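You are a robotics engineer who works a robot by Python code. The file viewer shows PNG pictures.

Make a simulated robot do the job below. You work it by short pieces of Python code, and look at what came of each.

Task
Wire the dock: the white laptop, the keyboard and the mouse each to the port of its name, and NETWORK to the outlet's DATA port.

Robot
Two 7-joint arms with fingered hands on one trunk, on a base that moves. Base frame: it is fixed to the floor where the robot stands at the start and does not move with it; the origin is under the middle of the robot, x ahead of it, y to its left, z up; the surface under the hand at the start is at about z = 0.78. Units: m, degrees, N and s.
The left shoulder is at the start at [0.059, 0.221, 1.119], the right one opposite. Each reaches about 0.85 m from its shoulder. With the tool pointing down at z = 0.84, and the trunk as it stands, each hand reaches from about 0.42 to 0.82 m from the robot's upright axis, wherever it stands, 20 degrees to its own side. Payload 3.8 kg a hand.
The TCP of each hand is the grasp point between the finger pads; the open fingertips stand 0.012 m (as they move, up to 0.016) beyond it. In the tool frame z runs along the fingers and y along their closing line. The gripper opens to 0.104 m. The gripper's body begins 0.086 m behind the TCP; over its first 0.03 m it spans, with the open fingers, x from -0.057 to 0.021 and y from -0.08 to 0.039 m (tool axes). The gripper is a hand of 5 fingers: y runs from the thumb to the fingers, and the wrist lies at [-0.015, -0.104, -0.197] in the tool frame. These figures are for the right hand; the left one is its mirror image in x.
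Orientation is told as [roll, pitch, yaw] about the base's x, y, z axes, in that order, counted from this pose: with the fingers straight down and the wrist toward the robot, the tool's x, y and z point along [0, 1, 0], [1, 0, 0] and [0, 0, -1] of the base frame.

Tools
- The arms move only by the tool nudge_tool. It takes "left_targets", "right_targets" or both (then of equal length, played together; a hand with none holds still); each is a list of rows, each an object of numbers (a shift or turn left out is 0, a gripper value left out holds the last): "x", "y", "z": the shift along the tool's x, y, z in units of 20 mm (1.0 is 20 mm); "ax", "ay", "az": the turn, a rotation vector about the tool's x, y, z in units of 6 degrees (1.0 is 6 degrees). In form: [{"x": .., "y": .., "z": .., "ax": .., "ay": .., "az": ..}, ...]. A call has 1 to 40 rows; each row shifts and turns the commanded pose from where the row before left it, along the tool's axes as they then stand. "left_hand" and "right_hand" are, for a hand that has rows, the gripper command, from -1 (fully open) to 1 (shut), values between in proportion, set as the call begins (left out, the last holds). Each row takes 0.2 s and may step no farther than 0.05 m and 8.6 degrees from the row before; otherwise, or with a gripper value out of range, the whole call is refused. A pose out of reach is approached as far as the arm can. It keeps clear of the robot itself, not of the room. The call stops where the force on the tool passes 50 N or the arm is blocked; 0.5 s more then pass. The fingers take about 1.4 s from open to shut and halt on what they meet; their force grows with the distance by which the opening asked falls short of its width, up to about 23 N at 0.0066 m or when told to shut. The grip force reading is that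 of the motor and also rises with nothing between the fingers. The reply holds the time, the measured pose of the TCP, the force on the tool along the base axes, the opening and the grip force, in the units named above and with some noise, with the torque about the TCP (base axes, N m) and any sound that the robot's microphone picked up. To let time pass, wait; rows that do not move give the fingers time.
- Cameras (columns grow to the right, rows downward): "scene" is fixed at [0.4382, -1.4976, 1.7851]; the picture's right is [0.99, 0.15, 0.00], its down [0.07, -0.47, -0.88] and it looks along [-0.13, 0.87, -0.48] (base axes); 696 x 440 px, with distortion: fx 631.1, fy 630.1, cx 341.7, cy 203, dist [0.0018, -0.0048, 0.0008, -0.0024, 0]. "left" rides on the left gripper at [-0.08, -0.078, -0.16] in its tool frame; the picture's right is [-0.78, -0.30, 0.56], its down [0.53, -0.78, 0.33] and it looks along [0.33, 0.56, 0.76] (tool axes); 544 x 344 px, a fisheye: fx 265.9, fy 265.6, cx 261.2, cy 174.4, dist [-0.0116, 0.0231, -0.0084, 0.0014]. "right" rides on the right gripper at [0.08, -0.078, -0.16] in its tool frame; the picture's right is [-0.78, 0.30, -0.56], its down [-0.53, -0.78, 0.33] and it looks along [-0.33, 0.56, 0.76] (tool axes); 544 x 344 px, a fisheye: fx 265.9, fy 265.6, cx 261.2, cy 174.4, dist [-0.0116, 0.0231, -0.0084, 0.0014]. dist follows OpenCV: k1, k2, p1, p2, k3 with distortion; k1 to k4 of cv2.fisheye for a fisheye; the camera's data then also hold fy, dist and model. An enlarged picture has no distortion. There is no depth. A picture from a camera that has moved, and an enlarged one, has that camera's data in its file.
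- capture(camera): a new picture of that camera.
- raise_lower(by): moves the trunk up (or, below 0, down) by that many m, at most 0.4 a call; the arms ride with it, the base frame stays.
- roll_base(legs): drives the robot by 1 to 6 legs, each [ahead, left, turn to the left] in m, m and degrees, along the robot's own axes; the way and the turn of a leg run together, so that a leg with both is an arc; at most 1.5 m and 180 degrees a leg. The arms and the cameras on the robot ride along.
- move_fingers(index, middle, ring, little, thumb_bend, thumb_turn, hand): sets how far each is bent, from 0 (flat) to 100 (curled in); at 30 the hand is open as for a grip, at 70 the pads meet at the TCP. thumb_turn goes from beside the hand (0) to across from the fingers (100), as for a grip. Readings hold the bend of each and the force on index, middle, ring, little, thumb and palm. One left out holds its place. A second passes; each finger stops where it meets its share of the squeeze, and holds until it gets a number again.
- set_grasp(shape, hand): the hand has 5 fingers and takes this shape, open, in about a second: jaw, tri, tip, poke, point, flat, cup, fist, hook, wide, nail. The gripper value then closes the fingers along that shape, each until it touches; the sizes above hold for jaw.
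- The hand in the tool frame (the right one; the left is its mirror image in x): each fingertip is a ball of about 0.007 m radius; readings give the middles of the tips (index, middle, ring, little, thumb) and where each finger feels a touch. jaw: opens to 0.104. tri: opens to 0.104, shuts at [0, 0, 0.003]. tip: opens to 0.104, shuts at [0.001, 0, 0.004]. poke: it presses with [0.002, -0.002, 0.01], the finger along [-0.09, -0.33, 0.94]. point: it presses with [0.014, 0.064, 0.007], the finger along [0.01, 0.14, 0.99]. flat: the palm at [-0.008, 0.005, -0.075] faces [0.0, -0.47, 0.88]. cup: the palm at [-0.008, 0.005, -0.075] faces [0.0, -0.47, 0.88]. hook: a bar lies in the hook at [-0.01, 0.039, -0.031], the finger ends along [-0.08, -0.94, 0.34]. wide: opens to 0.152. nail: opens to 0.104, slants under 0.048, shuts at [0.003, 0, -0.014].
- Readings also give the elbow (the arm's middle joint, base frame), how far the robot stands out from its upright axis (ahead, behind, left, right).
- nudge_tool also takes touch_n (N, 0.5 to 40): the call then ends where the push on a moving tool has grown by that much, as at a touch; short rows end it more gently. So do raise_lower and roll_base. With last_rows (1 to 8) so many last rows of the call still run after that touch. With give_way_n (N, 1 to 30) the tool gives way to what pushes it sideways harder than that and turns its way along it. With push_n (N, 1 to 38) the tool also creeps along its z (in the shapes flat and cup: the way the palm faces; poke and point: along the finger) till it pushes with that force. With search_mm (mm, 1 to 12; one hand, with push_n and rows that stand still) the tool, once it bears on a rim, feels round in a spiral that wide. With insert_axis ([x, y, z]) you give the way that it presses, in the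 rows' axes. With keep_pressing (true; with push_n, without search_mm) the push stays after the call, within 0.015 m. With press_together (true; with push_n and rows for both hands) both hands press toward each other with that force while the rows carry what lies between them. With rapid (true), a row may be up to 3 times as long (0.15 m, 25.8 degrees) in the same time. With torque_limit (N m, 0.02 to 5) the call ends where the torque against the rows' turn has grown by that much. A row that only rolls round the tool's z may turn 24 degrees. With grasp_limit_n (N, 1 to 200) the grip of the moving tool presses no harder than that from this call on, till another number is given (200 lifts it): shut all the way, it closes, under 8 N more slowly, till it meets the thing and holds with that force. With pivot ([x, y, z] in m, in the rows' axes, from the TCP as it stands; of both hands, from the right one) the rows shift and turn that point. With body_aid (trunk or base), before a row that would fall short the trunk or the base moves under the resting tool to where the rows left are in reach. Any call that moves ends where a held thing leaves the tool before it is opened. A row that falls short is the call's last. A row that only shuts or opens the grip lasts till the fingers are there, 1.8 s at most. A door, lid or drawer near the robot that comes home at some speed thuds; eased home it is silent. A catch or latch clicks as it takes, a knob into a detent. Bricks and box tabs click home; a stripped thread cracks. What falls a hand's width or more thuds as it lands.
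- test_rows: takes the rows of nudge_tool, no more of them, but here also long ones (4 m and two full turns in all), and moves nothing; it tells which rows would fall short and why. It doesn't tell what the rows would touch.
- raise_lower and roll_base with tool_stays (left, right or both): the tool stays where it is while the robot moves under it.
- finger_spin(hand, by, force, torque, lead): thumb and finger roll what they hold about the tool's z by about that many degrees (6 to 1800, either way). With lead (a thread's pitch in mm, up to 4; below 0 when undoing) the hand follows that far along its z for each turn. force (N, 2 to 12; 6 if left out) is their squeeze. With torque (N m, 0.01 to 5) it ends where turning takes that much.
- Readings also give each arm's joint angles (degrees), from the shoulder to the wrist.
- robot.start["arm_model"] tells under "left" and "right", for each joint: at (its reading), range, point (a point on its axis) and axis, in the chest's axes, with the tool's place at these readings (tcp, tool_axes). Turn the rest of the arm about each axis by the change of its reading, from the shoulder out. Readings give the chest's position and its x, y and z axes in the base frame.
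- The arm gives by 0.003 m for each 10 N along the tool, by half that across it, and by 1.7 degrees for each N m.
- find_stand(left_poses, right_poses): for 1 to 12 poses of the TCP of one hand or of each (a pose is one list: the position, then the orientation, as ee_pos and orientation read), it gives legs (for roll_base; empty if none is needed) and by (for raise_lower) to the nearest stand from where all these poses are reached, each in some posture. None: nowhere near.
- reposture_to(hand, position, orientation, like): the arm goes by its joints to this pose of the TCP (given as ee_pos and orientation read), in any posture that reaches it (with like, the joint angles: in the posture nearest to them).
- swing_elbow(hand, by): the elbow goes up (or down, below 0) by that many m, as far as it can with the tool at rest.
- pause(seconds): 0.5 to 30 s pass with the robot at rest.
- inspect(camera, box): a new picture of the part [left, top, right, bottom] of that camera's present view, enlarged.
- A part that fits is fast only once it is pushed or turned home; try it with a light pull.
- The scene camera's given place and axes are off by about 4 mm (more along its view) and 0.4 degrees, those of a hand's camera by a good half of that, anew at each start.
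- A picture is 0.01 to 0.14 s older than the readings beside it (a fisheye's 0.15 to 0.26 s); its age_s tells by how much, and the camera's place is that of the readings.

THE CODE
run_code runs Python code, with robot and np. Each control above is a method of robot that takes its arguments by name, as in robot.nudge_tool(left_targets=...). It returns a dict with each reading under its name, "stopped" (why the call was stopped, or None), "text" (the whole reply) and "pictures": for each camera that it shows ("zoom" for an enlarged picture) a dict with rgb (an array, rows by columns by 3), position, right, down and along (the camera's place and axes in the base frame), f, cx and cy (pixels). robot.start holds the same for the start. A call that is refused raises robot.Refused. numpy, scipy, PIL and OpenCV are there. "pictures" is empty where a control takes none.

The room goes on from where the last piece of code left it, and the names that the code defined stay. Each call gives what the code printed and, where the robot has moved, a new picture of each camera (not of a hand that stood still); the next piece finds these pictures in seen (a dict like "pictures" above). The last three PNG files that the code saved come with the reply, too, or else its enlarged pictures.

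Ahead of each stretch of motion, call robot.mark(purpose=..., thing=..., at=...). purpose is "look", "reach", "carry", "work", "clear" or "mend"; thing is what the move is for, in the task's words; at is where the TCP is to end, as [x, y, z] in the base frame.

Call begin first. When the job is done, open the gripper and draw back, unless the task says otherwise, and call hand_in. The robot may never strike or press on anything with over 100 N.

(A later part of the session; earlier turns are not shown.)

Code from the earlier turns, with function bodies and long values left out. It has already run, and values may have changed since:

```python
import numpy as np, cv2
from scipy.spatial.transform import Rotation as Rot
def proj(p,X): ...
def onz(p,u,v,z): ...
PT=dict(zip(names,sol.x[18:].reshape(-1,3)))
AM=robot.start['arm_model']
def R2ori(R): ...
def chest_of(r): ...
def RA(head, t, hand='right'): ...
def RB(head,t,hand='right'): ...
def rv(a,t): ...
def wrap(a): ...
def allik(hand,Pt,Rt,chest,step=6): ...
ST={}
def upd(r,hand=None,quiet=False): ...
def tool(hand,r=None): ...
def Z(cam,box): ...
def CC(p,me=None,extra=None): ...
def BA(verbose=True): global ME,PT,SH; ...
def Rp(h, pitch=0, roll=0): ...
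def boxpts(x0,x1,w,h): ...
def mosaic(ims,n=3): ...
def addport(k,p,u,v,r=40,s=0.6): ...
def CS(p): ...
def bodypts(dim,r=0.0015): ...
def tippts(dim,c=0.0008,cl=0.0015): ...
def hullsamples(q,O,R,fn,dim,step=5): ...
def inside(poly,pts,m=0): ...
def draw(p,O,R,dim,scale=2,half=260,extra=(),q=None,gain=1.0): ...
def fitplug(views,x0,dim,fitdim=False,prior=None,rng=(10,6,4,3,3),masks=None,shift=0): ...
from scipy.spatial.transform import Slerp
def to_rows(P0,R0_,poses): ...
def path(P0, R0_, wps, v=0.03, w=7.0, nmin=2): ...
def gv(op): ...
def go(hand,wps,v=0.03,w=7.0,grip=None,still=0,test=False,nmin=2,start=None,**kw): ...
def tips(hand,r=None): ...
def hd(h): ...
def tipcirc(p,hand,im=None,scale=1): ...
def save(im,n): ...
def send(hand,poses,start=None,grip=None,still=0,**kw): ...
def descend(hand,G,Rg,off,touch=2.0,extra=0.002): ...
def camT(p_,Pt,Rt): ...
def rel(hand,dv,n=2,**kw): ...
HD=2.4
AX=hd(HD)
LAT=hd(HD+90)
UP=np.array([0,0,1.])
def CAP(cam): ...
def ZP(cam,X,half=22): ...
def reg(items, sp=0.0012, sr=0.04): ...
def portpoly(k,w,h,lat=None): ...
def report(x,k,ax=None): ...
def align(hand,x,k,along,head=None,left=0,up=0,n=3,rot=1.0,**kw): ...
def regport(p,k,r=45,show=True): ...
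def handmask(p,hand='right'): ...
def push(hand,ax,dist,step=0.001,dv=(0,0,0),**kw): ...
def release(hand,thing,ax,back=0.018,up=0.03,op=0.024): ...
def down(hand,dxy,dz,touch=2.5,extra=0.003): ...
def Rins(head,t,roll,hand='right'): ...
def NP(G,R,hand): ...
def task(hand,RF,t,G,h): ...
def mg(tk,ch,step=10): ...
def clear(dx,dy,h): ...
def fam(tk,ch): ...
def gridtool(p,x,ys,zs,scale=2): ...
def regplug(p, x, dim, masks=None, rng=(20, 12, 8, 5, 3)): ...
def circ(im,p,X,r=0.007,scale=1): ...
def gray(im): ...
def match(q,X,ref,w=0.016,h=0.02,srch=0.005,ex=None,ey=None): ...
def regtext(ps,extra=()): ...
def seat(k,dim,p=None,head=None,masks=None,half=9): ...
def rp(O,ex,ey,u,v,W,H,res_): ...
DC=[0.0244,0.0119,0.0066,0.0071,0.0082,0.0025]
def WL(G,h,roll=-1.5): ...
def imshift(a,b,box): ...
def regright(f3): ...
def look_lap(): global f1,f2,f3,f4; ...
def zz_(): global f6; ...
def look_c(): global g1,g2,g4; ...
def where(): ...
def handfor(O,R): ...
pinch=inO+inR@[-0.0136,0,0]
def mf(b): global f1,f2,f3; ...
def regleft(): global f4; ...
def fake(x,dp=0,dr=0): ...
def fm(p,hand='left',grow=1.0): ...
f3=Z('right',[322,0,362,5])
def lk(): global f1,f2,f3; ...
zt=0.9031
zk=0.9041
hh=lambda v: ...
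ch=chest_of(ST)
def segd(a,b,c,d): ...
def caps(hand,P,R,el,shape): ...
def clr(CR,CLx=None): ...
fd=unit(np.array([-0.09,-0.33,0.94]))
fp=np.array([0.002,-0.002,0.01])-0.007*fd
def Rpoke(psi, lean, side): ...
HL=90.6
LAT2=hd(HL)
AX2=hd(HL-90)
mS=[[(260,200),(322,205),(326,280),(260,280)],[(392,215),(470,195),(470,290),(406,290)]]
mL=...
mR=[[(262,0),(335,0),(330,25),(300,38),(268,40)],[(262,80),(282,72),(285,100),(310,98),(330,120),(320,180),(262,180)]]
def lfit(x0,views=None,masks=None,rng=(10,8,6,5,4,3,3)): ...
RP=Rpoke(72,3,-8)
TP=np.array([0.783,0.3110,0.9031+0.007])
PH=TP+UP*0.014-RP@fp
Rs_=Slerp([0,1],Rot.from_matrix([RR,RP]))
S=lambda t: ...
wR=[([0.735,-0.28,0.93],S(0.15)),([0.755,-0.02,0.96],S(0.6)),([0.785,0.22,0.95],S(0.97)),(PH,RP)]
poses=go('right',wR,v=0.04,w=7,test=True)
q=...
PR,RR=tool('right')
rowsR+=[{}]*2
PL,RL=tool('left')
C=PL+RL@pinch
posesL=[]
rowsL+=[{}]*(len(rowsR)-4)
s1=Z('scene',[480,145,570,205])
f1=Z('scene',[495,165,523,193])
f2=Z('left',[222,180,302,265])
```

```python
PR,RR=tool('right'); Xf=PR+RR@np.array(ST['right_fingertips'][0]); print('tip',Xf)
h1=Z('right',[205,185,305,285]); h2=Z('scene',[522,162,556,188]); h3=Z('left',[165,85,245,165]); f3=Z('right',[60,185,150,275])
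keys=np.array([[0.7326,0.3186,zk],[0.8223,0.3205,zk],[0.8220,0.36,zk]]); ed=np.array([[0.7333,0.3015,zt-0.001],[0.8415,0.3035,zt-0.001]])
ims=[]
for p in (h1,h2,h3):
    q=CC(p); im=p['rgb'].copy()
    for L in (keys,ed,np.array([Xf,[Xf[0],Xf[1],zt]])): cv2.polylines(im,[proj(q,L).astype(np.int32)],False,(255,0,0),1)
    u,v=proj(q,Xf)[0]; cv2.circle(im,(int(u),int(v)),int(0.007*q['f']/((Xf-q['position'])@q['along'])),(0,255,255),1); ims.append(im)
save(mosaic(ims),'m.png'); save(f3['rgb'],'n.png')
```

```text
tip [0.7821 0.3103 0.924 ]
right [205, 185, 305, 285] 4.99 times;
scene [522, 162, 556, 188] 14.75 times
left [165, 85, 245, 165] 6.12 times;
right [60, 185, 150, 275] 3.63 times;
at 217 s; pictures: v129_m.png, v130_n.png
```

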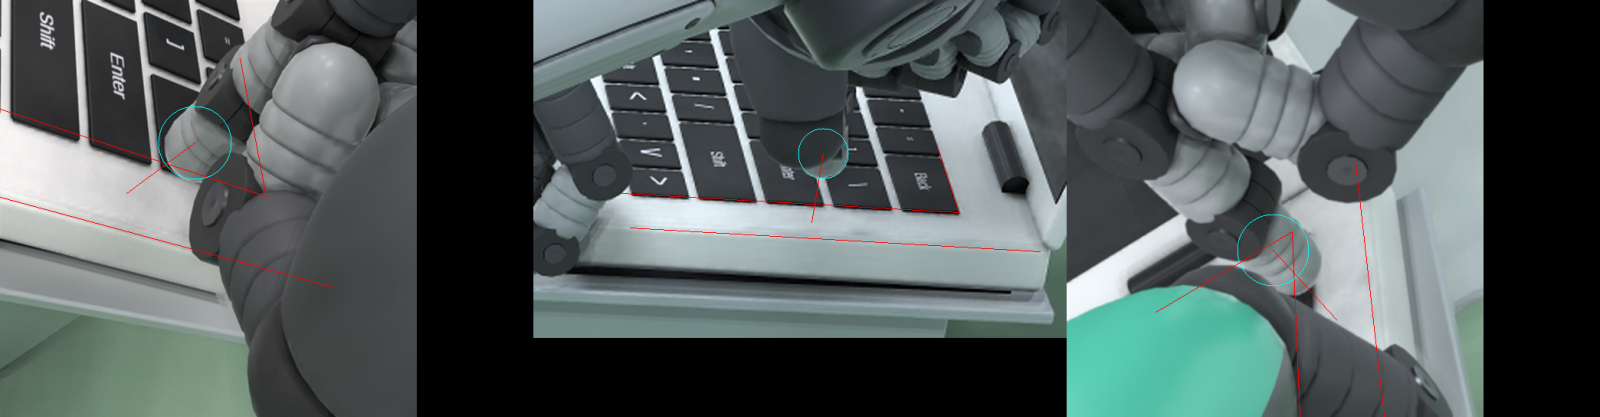

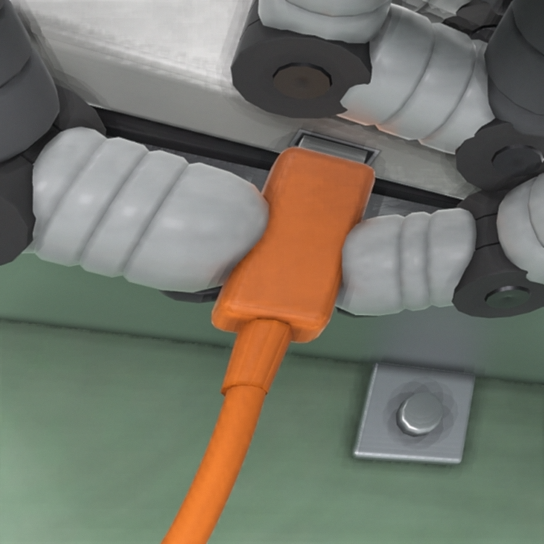

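```python
print('finger dir',(RR@fd).round(2))
robot.mark(purpose='work',thing='white laptop',at=(PR-UP*0.015).tolist())
r=send('right',[],still=3,push_n=20,keep_pressing=True); upd(r,'left')
PR2,RR2=tool('right'); print('tip',PR2+RR2@np.array(ST['right_fingertips'][0]),ST['chest position'])
h1=Z('right',[205,185,305,285]); f3=Z('right',[60,170,160,270]); f1=Z('scene',[495,165,523,193]); f2=Z('left',[222,180,302,265]); h2=Z('scene',[522,162,556,188])
save(mosaic([h1['rgb'],h2['rgb']]),'a.png'); save(mosaic([f1['rgb'],f2['rgb'],f3['rgb']]),'m.png')
```

```text
finger dir [ 0.14  0.01 -0.99]
right t 218.4 stop None pos [0.7869, 0.3081, 0.9135] ori [-3.1, -22.3, 75.0] F [-1.7, -0.8, 6.3] T [0.04, 0.06, 0.05] open 0.0 grip 0.0 ff [6.3, 0.0, 0.0, 0.0, 0.0, 0.0] q [84.4, 7.1, -51.0, 27.7, -87.9, 46.0, 126.2]
   ['right_mean force: [-0.29, -0.33, 1.67]', 'right_touch: [[0.0037, 0.0037, 0.0102], -, -, -, -]']
left t 218.4 stop None pos [0.6877, 0.2858, 0.8845] ori [-9.8, -12.8, 3.0] F [2.2, -3.1, -0.8] T [0.03, 0.0, 0.0] open 0.0057 grip 12.9 ff [13.5, 0.0, 0.1, 0.0, 12.8, 0.0] q [107.5, 21.6, -114.3, 76.9, 65.9, -27.0, 59.2]
tip [0.7849 0.3096 0.9104] [0.082, 0.0358, 1.1288]
right [205, 185, 305, 285] 4.99 times;
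right [60, 170, 160, 270] 3.40 times;
scene [495, 165, 523, 193] 14.75 times
left [222, 180, 302, 265] 6.06 times;
scene [522, 162, 556, 188] 14.75 times
at 218 s; pictures: scene, right, v131_a.png, v132_m.png
```

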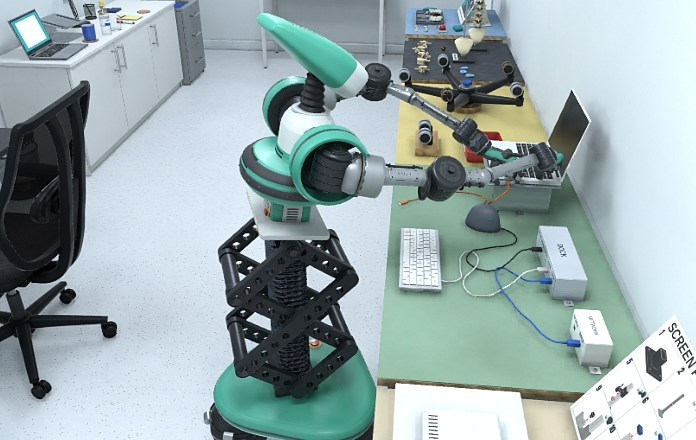

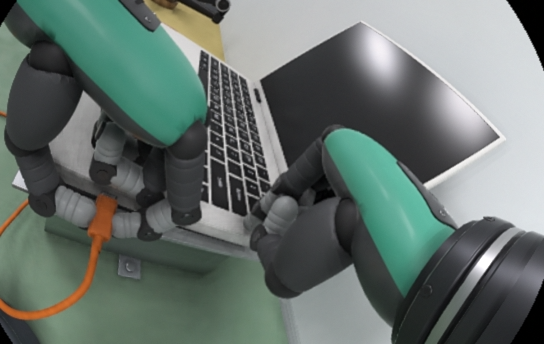

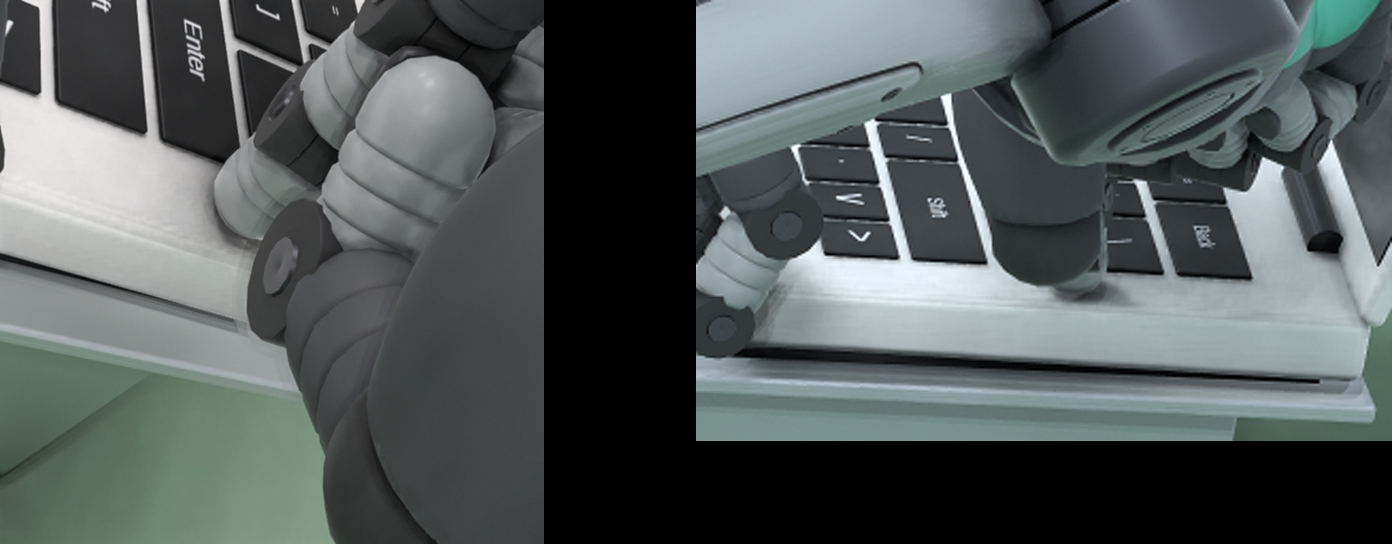

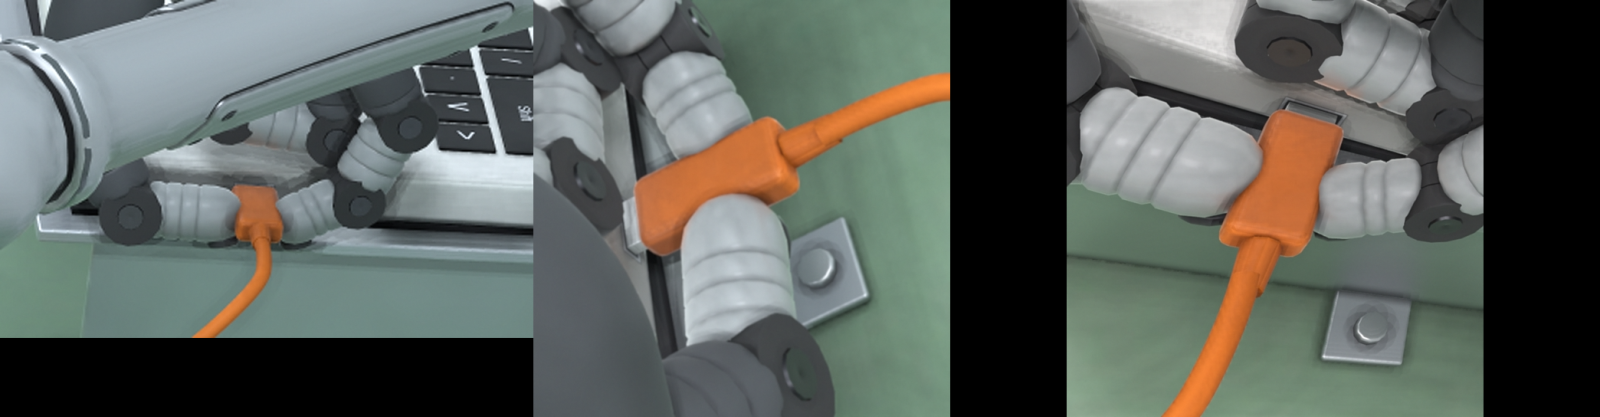

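```python
r=upd(robot.pause(seconds=0.8)); print(ST['left_mean force'],ST['right_mean force'],ST['chest position'],ST['left_touch'])
f3=Z('right',[60,170,160,270]); f1=Z('scene',[495,165,523,193]); f2=Z('left',[222,180,302,265]); regleft()
save(mosaic([f1['rgb'],f2['rgb'],f3['rgb']]),'m.png')
mS=[[(260,245),(312,248),(312,320),(260,320)],[(366,255),(440,235),(440,325),(370,325)]]
mL=[[(194,330),(212,280),(265,252),(320,280),(342,330),(342,440),(194,440)],[(0,170),(70,180),(115,250),(115,290),(95,315),(100,400),(0,400)]]
xl=lfit(np.r_[PT['lport']-LAT2*0.003,91,-3,1],[f1,f2],[mS,mL])
```

```text
left t 219.2 stop None pos [0.6869, 0.2835, 0.884] ori [-9.8, -12.9, 2.9] F [2.3, -2.4, -1.2] T [0.02, 0.01, -0.05] open 0.0055 grip 12.6 ff [14.0, 0.0, 0.1, 0.1, 11.9, 0.1] q [107.4, 21.6, -114.4, 76.8, 66.0, -27.0, 59.0]
right t 219.2 stop None pos [0.7882, 0.3089, 0.9144] ori [-2.9, -22.9, 75.1] F [-2.1, -2.3, 16.8] T [0.08, 0.08, 0.02] open 0.0 grip 0.1 ff [16.7, 0.0, 0.0, 0.0, 0.0, 0.0] q [84.8, 6.1, -50.3, 25.4, -87.0, 45.9, 124.1]
[0.97, -2.23, -1.3] [-0.96, -1.13, 10.13] [0.0805, 0.0359, 1.129] [[-0.0032, 0.0067, -0.0127], None, None, None, [-0.003, -0.0048, -0.0162]]
right [60, 170, 160, 270] 3.40 times;
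scene [495, 165, 523, 193] 14.75 times
left [222, 180, 302, 265] 6.06 times;
left [412, 82, 501, 122] 2.95 times;
reg [-0.2  -0.34  0.92] [-0.01 -0.   -0.01] [-0.3 -0.1  0.3 -0. ]
fit [0.6838 0.2974 0.8969] [88.5 -3.7  2.7] [24.4 11.9  6.6  7.1  8.2  2.5] med px 0.51 n 136 shift [[0.3, 0.8], [-0.4, 0.2]]
tip rel port: along 4.2 left 0.8 up 0.1 | heading -2.1 pitch -3.7 roll 2.7
at 219 s; pictures: scene, v133_m.png, v134_n.png
```

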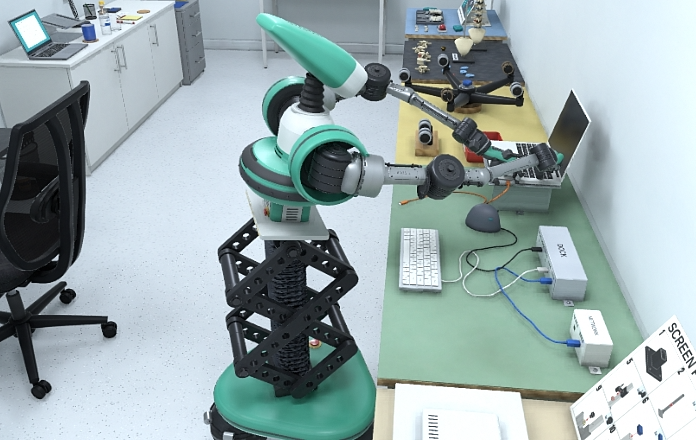

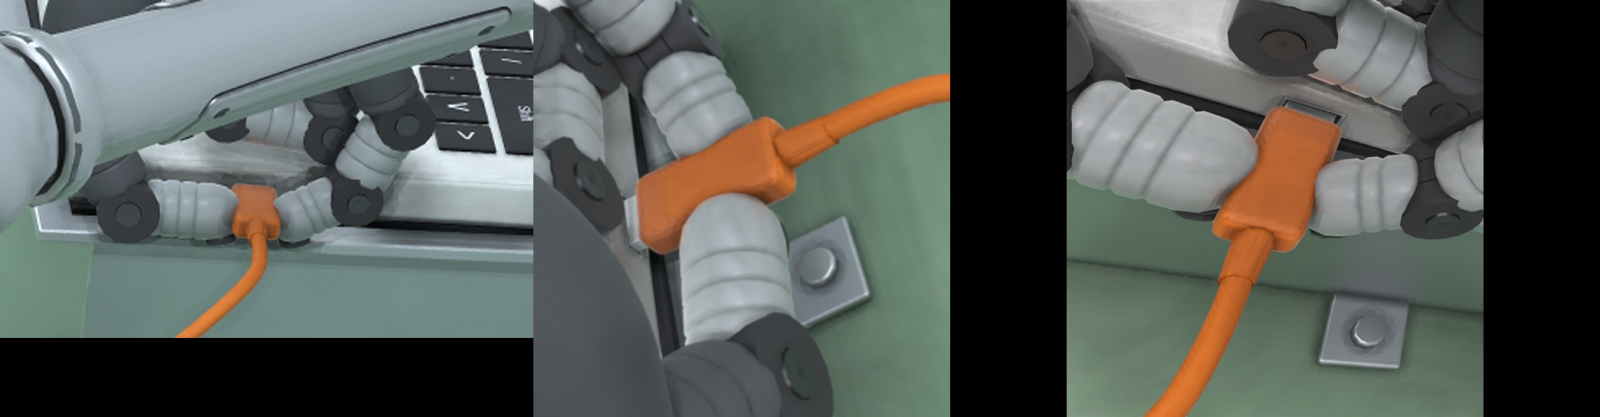

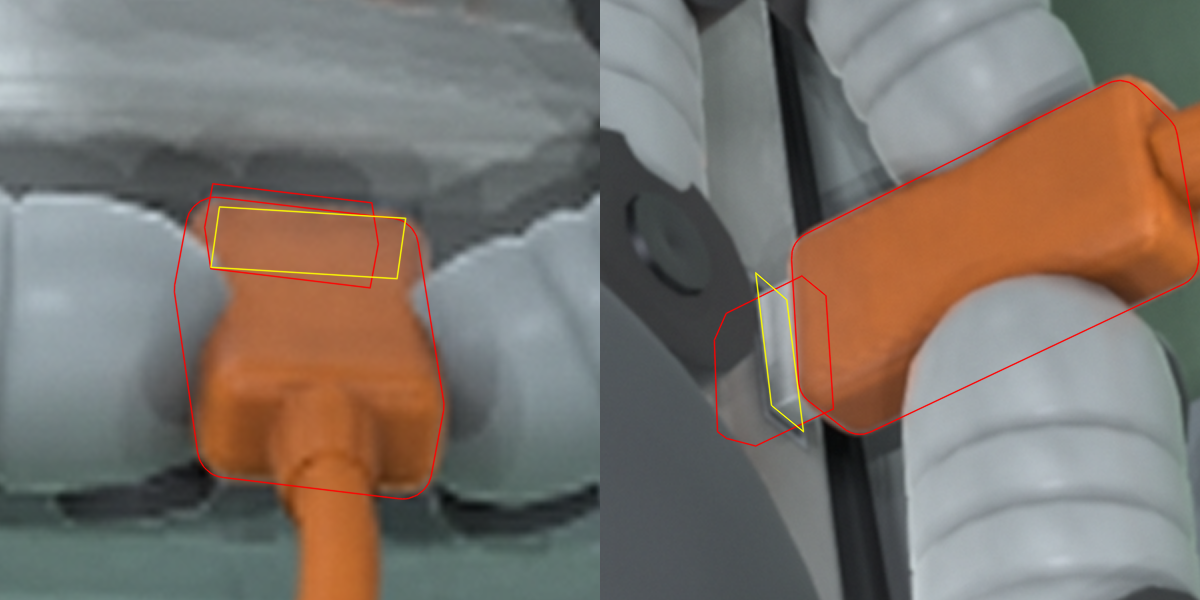

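```python
robot.mark(purpose='work',thing='laptop cable plug',at=(tool('left')[0]+LAT2*0.005).tolist())
r=push('left',LAT2,0.013,0.001,dv=AX2*0.0014-UP*0.0008,touch_n=12); print([l for l in r['text'].split('\n') if 'heard' in l]); upd(r,'right')
f3=Z('right',[60,170,160,270]); f1=Z('scene',[495,165,523,193]); f2=Z('left',[222,180,302,265])
save(mosaic([f1['rgb'],f2['rgb'],f3['rgb']]),'m.png')
```

```text
left t 222.3 stop None pos [0.6881, 0.29, 0.8856] ori [-10.0, -13.2, 2.3] F [2.3, -11.7, -0.9] T [0.15, 0.02, 0.02] open 0.0052 grip 13.3 ff [14.6, 0.1, 0.1, 0.1, 12.4, 0.0] q [107.1, 22.4, -114.2, 76.1, 68.5, -25.6, 55.6]
  rows 13 err mm [-0.1 -6.5  2.4] deg [-0.18 -0.31 -0.65]
   ['left_touch: [[-0.0026, 0.0071, -0.0127], -, -, -, [-0.0055, -0.0058, -0.0147]]']
  moved 6.5 tips [-0.0034, 0.0105, -0.0122] [-0.0056, -0.0103, -0.0157]
[]
right t 222.3 stop None pos [0.7872, 0.3091, 0.9124] ori [-3.0, -23.1, 75.2] F [-4.0, -3.3, 18.2] T [0.18, 0.06, 0.02] open 0.0 grip 0.2 ff [21.8, 0.1, 0.0, 0.1, 0.0, 0.0] q [85.0, 5.6, -49.9, 24.3, -86.5, 46.0, 123.0]
right [60, 170, 160, 270] 3.40 times;
scene [495, 165, 523, 193] 14.75 times
left [222, 180, 302, 265] 6.06 times;
at 222 s; pictures: scene, left, v135_m.png
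```

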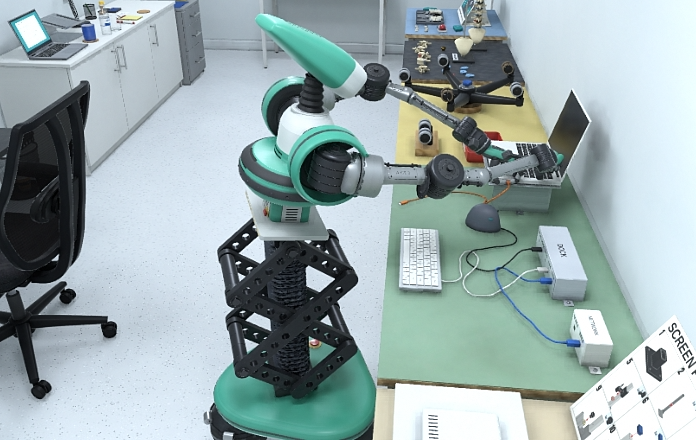

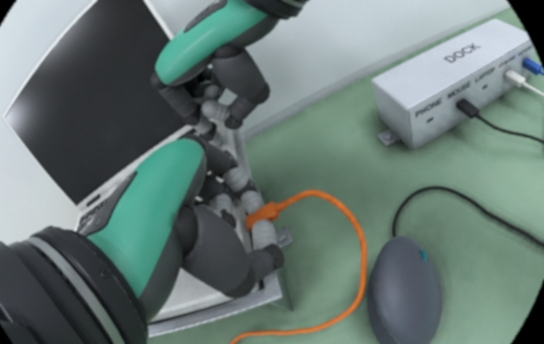

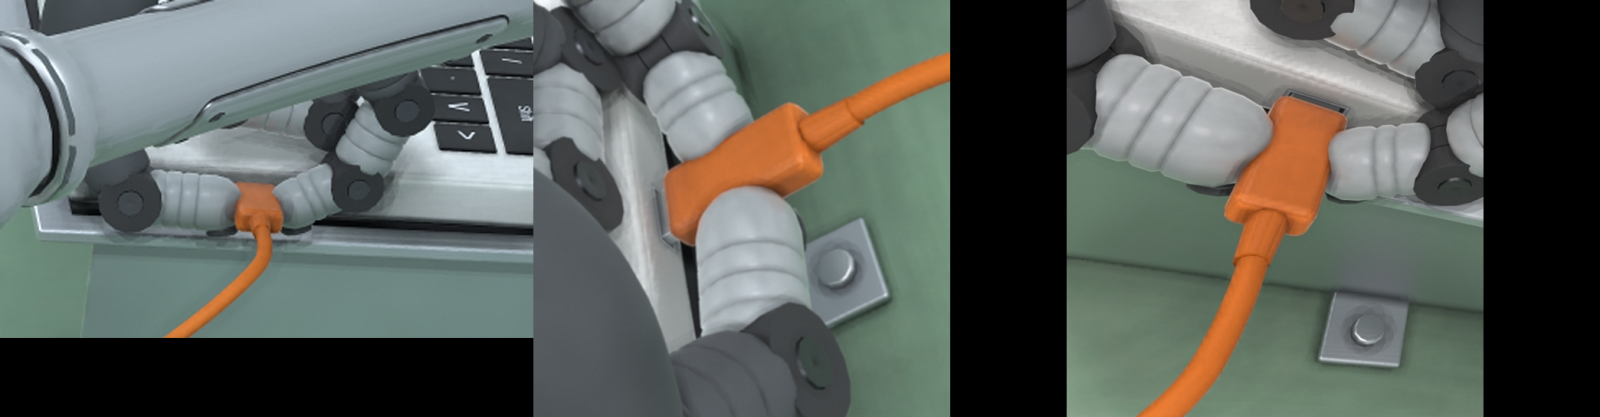

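```python
regleft()
mS=[[(260,222),(312,228),(312,305),(260,305)],[(360,232),(440,212),(440,305),(366,305)]]
mL=[[(212,320),(228,270),(280,242),(335,270),(360,320),(360,440),(212,440)]]
mR=[[(150,130),(272,150),(262,205),(225,240),(150,230)],[(342,170),(450,160),(450,270),(345,265)]]
# register the right camera on the port's upper rim
xl=lfit(np.r_[PT['lport']-LAT2*0.0023,91,-7,2],[f1,f2],[mS,mL])
f6=Z('right',[85,178,125,218]); f7=Z('left',[230,205,270,245]); save(mosaic([f6['rgb'],f7['rgb']]),'m.png')
PL,RL=tool('left')
for X in tips('left')[1]: print('ball in plug',(Rp(*xl[3:6]).T@(X-xl[:3])*1000).round(1))
```

```text
left [413, 81, 500, 121] 3.01 times;
reg [0.87 0.1  1.78] [-0.01 -0.01  0.  ] [-0.4 -0.   0.2 -0.2]
fit [0.6839 0.2979 0.8971] [90.5 -7.2  2.1] [24.4 11.9  6.6  7.1  8.2  2.5] med px 0.48 n 120 shift [[0.2, -0.5], [0.2, 0.3]]
tip rel port: along 4.6 left 1.0 up -0.1 | heading -0.1 pitch -7.2 roll 2.1
right [85, 178, 125, 218] 7.63 times;
left [230, 205, 270, 245] 7.63 times;
ball in plug [ -9.2 -11.5   2.4]
ball in plug [-11.3   9.5   0.4]
at 222 s; pictures: v136_n.png, v137_m.png
```

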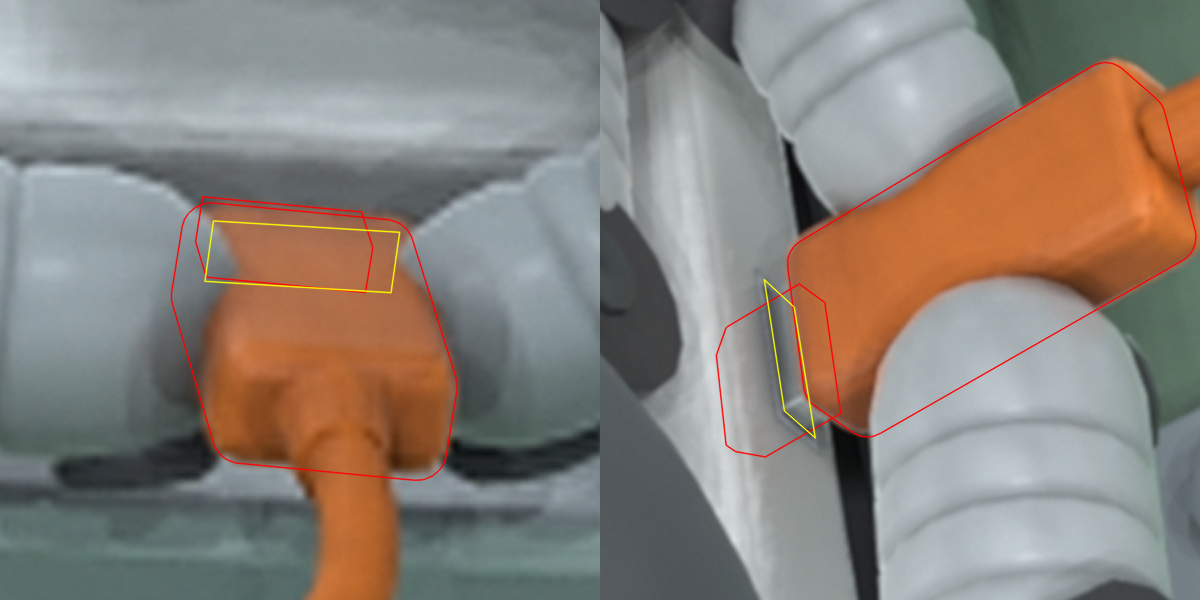

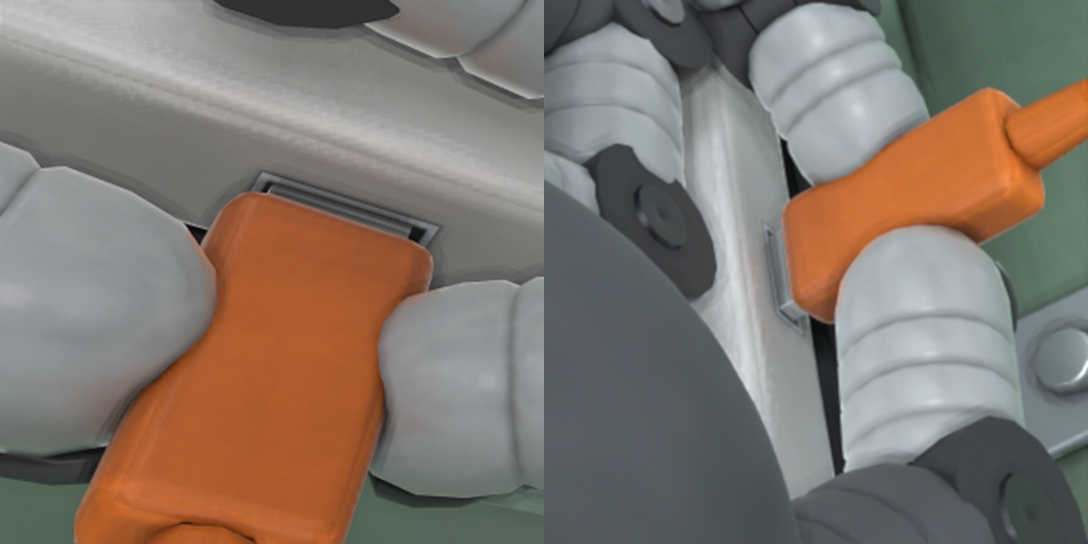

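```python
PL,RL=tool('left'); dv=AX2*0.0008-UP*0.0027
poses=[(PL+dv*min(1,i/3)+LAT2*0.001*max(0,i-3),RL) for i in range(1,9)]
r=send('left',poses,grasp_limit_n=20,touch_n=6); print([l for l in r['text'].split('\n') if 'heard' in l],((tool('left')[0]-PL)*1000).round(1)); upd(r,'right')
f6=Z('right',[85,178,125,218]); f1=Z('scene',[495,165,523,193]); f2=Z('left',[222,180,302,265])
save(mosaic([f1['rgb'],f2['rgb'],f6['rgb']]),'m.png')
```

```text
left t 224.7 stop stopped in row 8 (left hand): the force on the tool changed by as much as was asked; the commanded pose now lies on the row's line, as far along as the tool got pos [0.6871, 0.2916, 0.8843] ori [-10.1, -13.2, 2.9] F [0.8, -7.3, 0.0] T [0.11, 0.04, 0.12] open 0.0054 grip 19.7 ff [19.8, 0.0, 0.0, 0.0, 21.9, 0.1] q [106.7, 22.2, -113.8, 75.8, 67.5, -26.0, 56.5]
  rows 8 err mm [-1.7 -3.4  1.4] deg [-0.1  -0.    0.58]
   ['heard: snap', "stopped in row 8 (left hand): the force on the tool changed by as much as was asked; the commanded pose now lies on the row's line, as far along as the tool got", 'left_touch: [[-0.0029, 0.0064, -0.013], -, -, -, [-0.0051, -0.0048, -0.0157]]']
['heard: snap'] [-1.   1.6 -1.3]
right t 224.7 stop stopped in row 8 (left hand): the force on the tool changed by as much as was asked; the commanded pose now lies on the row's line, as far along as the tool got pos [0.7879, 0.3101, 0.9136] ori [-3.1, -23.1, 75.1] F [-2.7, -3.6, 20.0] T [0.14, 0.1, 0.05] open 0.0 grip 0.1 ff [23.5, 0.0, 0.1, 0.0, 0.1, 0.0] q [85.2, 5.3, -49.7, 23.5, -86.3, 45.9, 122.5]
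right [85, 178, 125, 218] 7.63 times;
scene [495, 165, 523, 193] 14.75 times
left [222, 180, 302, 265] 6.06 times;
at 225 s; pictures: scene, v138_m.png
```

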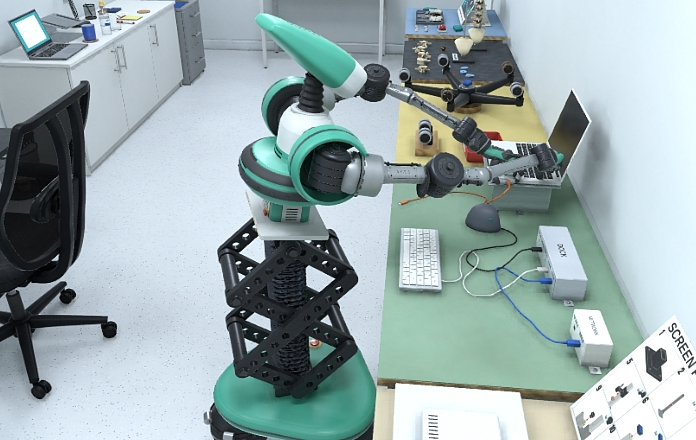

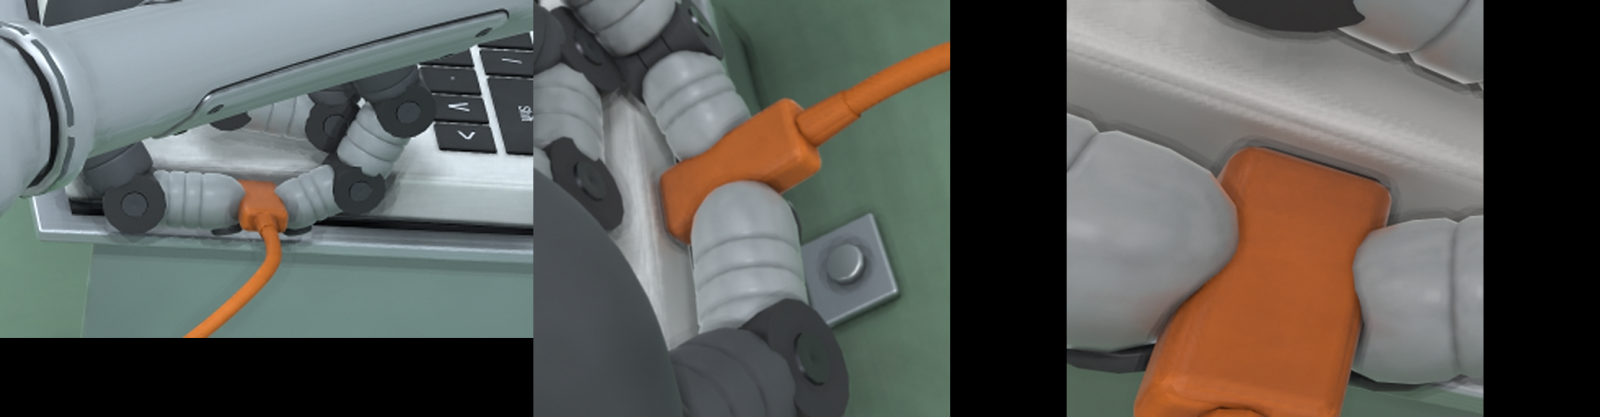

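```python
robot.mark(purpose='work',thing='laptop cable plug',at=(tool('left')[0]-LAT2*0.005).tolist())
r=push('left',LAT2,-0.008,0.002,still=2); print([l for l in r['text'].split('\n') if 'heard' in l]); upd(r,'right')
f6=Z('right',[85,178,125,218]); f1=Z('scene',[495,165,523,193]); f2=Z('left',[222,180,302,265])
save(mosaic([f1['rgb'],f2['rgb'],f6['rgb']]),'m.png')
p2=Z('scene',[392,188,432,214]); save(p2['rgb'],'n.png')
```

```text
left t 226.4 stop None pos [0.6874, 0.2892, 0.883] ori [-10.1, -13.2, 3.1] F [-1.4, 3.2, 3.1] T [-0.03, 0.11, 0.08] open 0.0053 grip 19.8 ff [19.1, 0.0, 0.0, 0.0, 24.6, 0.0] q [106.5, 22.1, -113.5, 76.1, 66.6, -26.6, 57.4]
  rows 6 err mm [ 0.2  5.6 -1.3] deg [0.  0.  0.2]
   ['left_mean force: [-0.25, 2.9, 1.92]', 'left_touch: [[-0.0034, 0.0066, -0.0137], -, -, -, [-0.0034, -0.0047, -0.0163]]']
  moved -2.4 tips [-0.0034, 0.0105, -0.0122] [-0.0029, -0.0102, -0.0173]
[]
right t 226.4 stop None pos [0.7877, 0.3112, 0.9142] ori [-3.3, -23.1, 75.1] F [1.2, -0.7, 21.6] T [0.13, 0.06, -0.01] open 0.0 grip 0.0 ff [23.7, 0.1, 0.0, 0.1, 0.1, 0.0] q [85.3, 5.2, -49.7, 23.4, -86.3, 45.8, 122.4]
right [85, 178, 125, 218] 7.63 times;
scene [495, 165, 523, 193] 14.75 times
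left [222, 180, 302, 265] 6.06 times;
scene [392, 188, 432, 214] 14.75 times
at 226 s; pictures: scene, v139_m.png, v140_n.png
```

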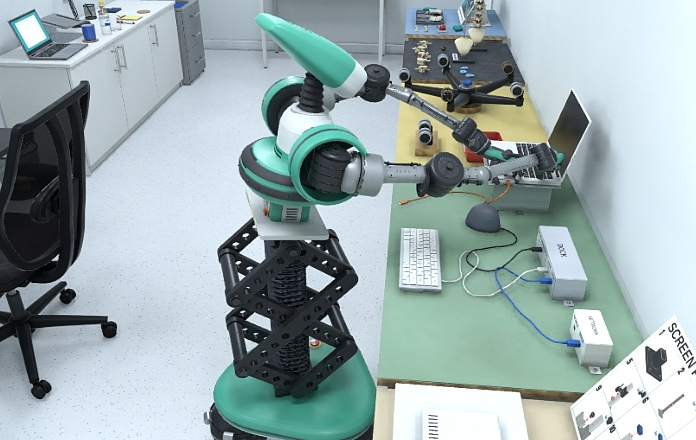

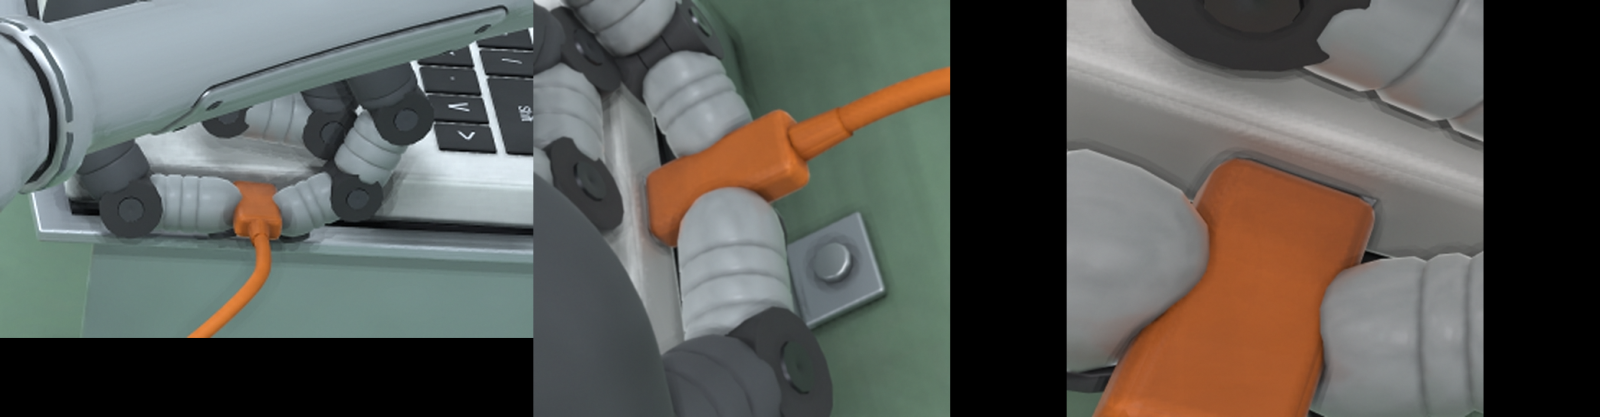

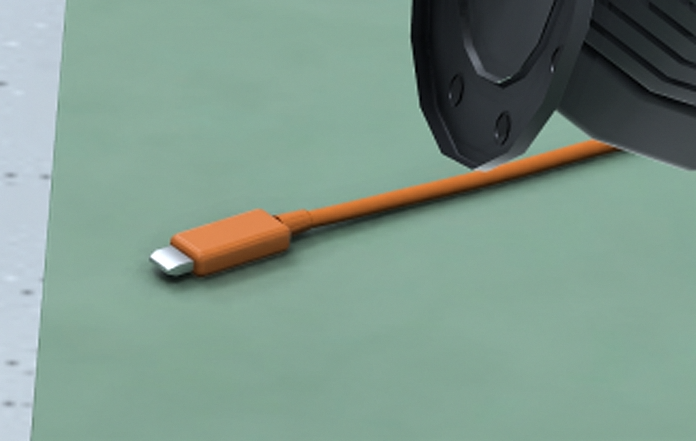

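```python
O=onz(CS(p2),184,256,0.7818); print(O)
x2=fitplug([p2],np.r_[O,-130,0,0],DC,False,rng=(14,10,6,4,3),prior=[.004,.004,.0003,10,4,6])
save(draw(p2,x2[:3],Rp(*x2[3:6]),DC,3,330),'n.png')
ch=(np.array([0.0838,0.0374,1.129]),chest_of(ST)[1])
print('shoulder',ch[0]+ch[1]@np.array(AM['right']['point'][1]),np.array(AM['right']['range']).round(0).tolist())
G2=x2[:3]+Rp(*x2[3:6])@[-0.016,0,0]
for t in (0,8):
    print('pick',t); fam(task('right',RB,t,G2,x2[3]),ch)
    print('ins',t); fam(task('right',RB,t,PT['LAPTOP']-AX*0.014,HD),ch)
```

```text
[0.3573 0.3149 0.7818]
fit [0.3576 0.3151 0.7818] [-137.3    1.6    4.6] [24.4 11.9  6.6  7.1  8.2  2.5] med px 0.27 n 66 shift [[0.0, -0.0]]
shoulder [ 0.2095 -0.1487  1.1227] [[-66.0, 170.0], [-23.0, 147.0], [-147.0, 147.0], [2.0, 144.0], [-164.0, 164.0], [-115.0, 115.0], [-172.0, 172.0]]
pick 0
    34 [ 77.  11. -89.  84. -87.  56. 136.] [ 0.47 -0.06  1.01]
    34 [ 77.  11. -89.  84.  93. -56. -44.] [ 0.47 -0.06  1.01]
ins 0
    20 [ 103.   20. -127.   48.  -88.   93.  -43.] [ 0.5  -0.1   1.12]
    20 [ 103.   20. -127.   48.   92.  -93.  138.] [ 0.5  -0.1   1.12]
pick 8
    31 [ 80.   8. -91.  76. -76.  59. 132.] [ 0.46 -0.05  1.02]
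    31 [ 80.   8. -91.  76. 104. -59. -48.] [ 0.46 -0.05  1.02]
ins 8
    23 [ 104.   25. -124.   59.  -96.   91.  -31.] [ 0.5  -0.13  1.13]
    23 [ 104.   25. -124.   59.   84.  -91.  149.] [ 0.5  -0.13  1.13]
at 226 s; pictures: v141_n.png
```

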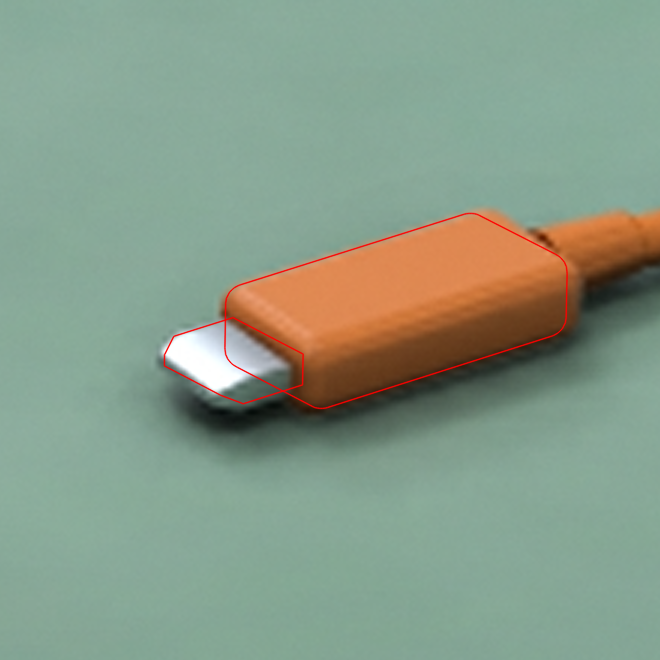

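```python
PL,RL=tool('left'); PR,RR=tool('right')
RLp=RA(92.4,0,'left'); RLp=rv(UP,np.radians(20))@RLp; PLp=np.array([0.50,0.60,1.02])
Rs_=Slerp([0,1],Rot.from_matrix([RL,RLp])); S=lambda t:Rs_(t).as_matrix()
P1=PL+UP*0.0025
wL=[(P1-LAT2*0.004+UP*0.035,RL),([0.63,0.36,0.98],S(0.4)),(PLp,RLp)]
_,pl_=path(P1,RL,wL,0.035,7); posesL=[(P1,RL),(P1,RL),(P1-LAT2*0.001+UP*0.004,RL)]+pl_
rowsL=to_rows(PL,RL,posesL); print(len(rowsL),robot.test_rows(left_targets=rowsL)['text'])
PRu=PR+UP*0.06+[-0.02,-0.01,0]
_,pr_=path(PR,RR,[(PR+UP*0.03,RR),(PRu,RR)],0.015,7); posesR=[(PR,RR)]*(len(posesL)-len(pr_)-2)+pr_+[pr_[-1]]*2
rowsR=to_rows(PR,RR,posesR); print(len(rowsR),robot.test_rows(right_targets=rowsR)['text'])
q=np.array(ST['left_joint angles'])
for (P_,R_),(P2_,R2_) in zip(posesL,posesR):
    o=allik('left',P_,R_,ch,6); b=min(o,key=lambda x:np.linalg.norm(x[1]-q)-0.15*min(x[0],25)); q=b[1]
    print(P_.round(3),round(b[0]),q.round(0),b[2].round(2),np.round(clr(caps('right',P2_,R2_,np.array(ST['right_elbow']),'poke'),caps('left',P_,R_,b[2],'nail'))[0],3))
```

```text
18 every row is in reach
left fingertips at the last pose, as now bent (base frame): [[0.517, 0.6, 1.031], [0.5, 0.607, 1.078], [0.492, 0.62, 1.085], [0.487, 0.631, 1.09], [0.497, 0.593, 1.036]]
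18 every row is in reach
right fingertips at the last pose, as now bent (base frame): [[0.768, 0.301, 0.956], [0.771, 0.279, 1.001], [0.784, 0.268, 1.008], [0.794, 0.261, 1.014], [0.757, 0.285, 0.994]]
[0.687 0.289 0.886] 34 [ 107.   23. -113.   78.   65.  -27.   59.] [0.25 0.45 1.15] 0.03
[0.687 0.289 0.886] 34 [ 107.   23. -113.   78.   65.  -27.   59.] [0.25 0.45 1.15] 0.03
[0.687 0.288 0.89 ] 34 [ 107.   23. -113.   78.   66.  -27.   59.] [0.25 0.45 1.15] 0.029
[0.687 0.286 0.899] 33 [ 109.   23. -114.   78.   67.  -28.   58.] [0.25 0.45 1.16] 0.028
[0.687 0.286 0.924] 33 [ 112.   23. -114.   79.   71.  -29.   57.] [0.25 0.45 1.17] 0.03
[0.677 0.298 0.946] 31 [ 116.   24. -116.   81.   75.  -33.   57.] [0.24 0.45 1.19] 0.034
[0.657 0.323 0.963] 29 [ 121.   28. -118.   85.   78.  -35.   56.] [0.22 0.46 1.21] 0.057
[0.637 0.35  0.977] 27 [ 125.   32. -120.   89.   82.  -38.   54.] [0.2  0.47 1.22] 0.087
[0.621 0.374 0.985] 25 [ 128.   35. -122.   91.   84.  -39.   53.] [0.18 0.48 1.23] 0.113
[0.605 0.399 0.992] 23 [ 131.   38. -124.   92.   86.  -40.   50.] [0.16 0.49 1.24] 0.139
[0.59  0.424 0.999] 21 [ 134.   41. -126.   93.   89.  -41.   47.] [0.15 0.5  1.24] 0.165
[0.575 0.45  1.004] 19 [ 136.   43. -128.   93.   91.  -43.   44.] [0.13 0.5  1.24] 0.193
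[0.56  0.476 1.01 ] 17 [ 138.   46. -130.   93.   93.  -44.   40.] [0.12 0.51 1.25] 0.221
[0.545 0.504 1.014] 15 [ 140.   48. -132.   92.   95.  -45.   37.] [0.1  0.51 1.25] 0.246
[0.531 0.533 1.017] 13 [ 142.   50. -134.   91.   97.  -47.   33.] [0.09 0.51 1.24] 0.268
[0.517 0.563 1.019] 11 [ 144.   52. -136.   89.   99.  -48.   29.] [0.08 0.52 1.24] 0.294
[0.505 0.589 1.02 ] 10 [ 144.   54. -137.   87.  100.  -49.   25.] [0.08 0.52 1.24] 0.317
[0.5  0.6  1.02] 10 [ 144.   54. -137.   86.  101.  -49.   24.] [0.07 0.52 1.24] 0.327
at 226 s; pictures: scene
```

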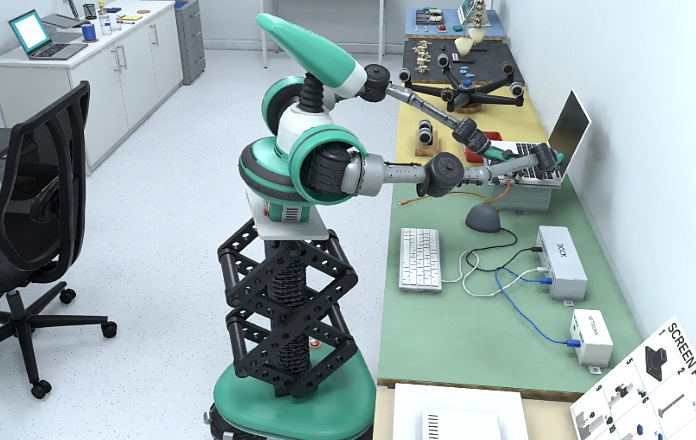

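```python
robot.mark(purpose='clear',thing='laptop cable plug',at=PLp.tolist())
r=upd(robot.nudge_tool(left_targets=rowsL,right_targets=rowsR,left_hand=gv(0.028)))
print([l for l in r['text'].split('\n') if 'heard' in l],ST['chest position'])
f1=Z('scene',[490,165,530,195]); f6=ZP('right',PT['lport']-LAT2*0.01,25); s1=Z('scene',[385,160,600,300]); p2=Z('scene',[392,188,432,214])
save(mosaic([f1['rgb'],f6['rgb']]),'m.png'); save(cv2.resize(s1['rgb'],None,fx=2,fy=2,interpolation=cv2.INTER_CUBIC),'a.png')
```

```text
left t 230.5 stop None pos [0.5057, 0.5995, 1.0199] ori [0.3, 0.5, 22.0] F [-0.3, -0.4, 0.3] T [0.01, 0.02, 0.01] open 0.0275 grip 0.1 ff [0.0, 0.0, 0.1, 0.0, 0.0, 0.0] q [128.6, 58.8, -114.7, 84.1, 90.0, -58.1, 24.2]
right t 230.5 stop None pos [0.7702, 0.3016, 0.9578] ori [-3.0, -22.0, 75.0] F [0.0, 0.2, -0.8] T [0.02, 0.0, 0.01] open 0.0 grip 0.1 ff [0.0, 0.0, 0.1, 0.1, 0.0, 0.1] q [84.0, 16.0, -55.8, 46.2, -91.7, 47.3, 141.7]
[] [0.0827, 0.0372, 1.1298]
scene [490, 165, 530, 195] 14.63 times
right [89, 211, 139, 261] 6.98 times;
scene [385, 160, 600, 300] 3.14 times;
scene [392, 188, 432, 214] 14.75 times
at 230 s; pictures: scene, right, left, v142_m.png, v143_a.png
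```

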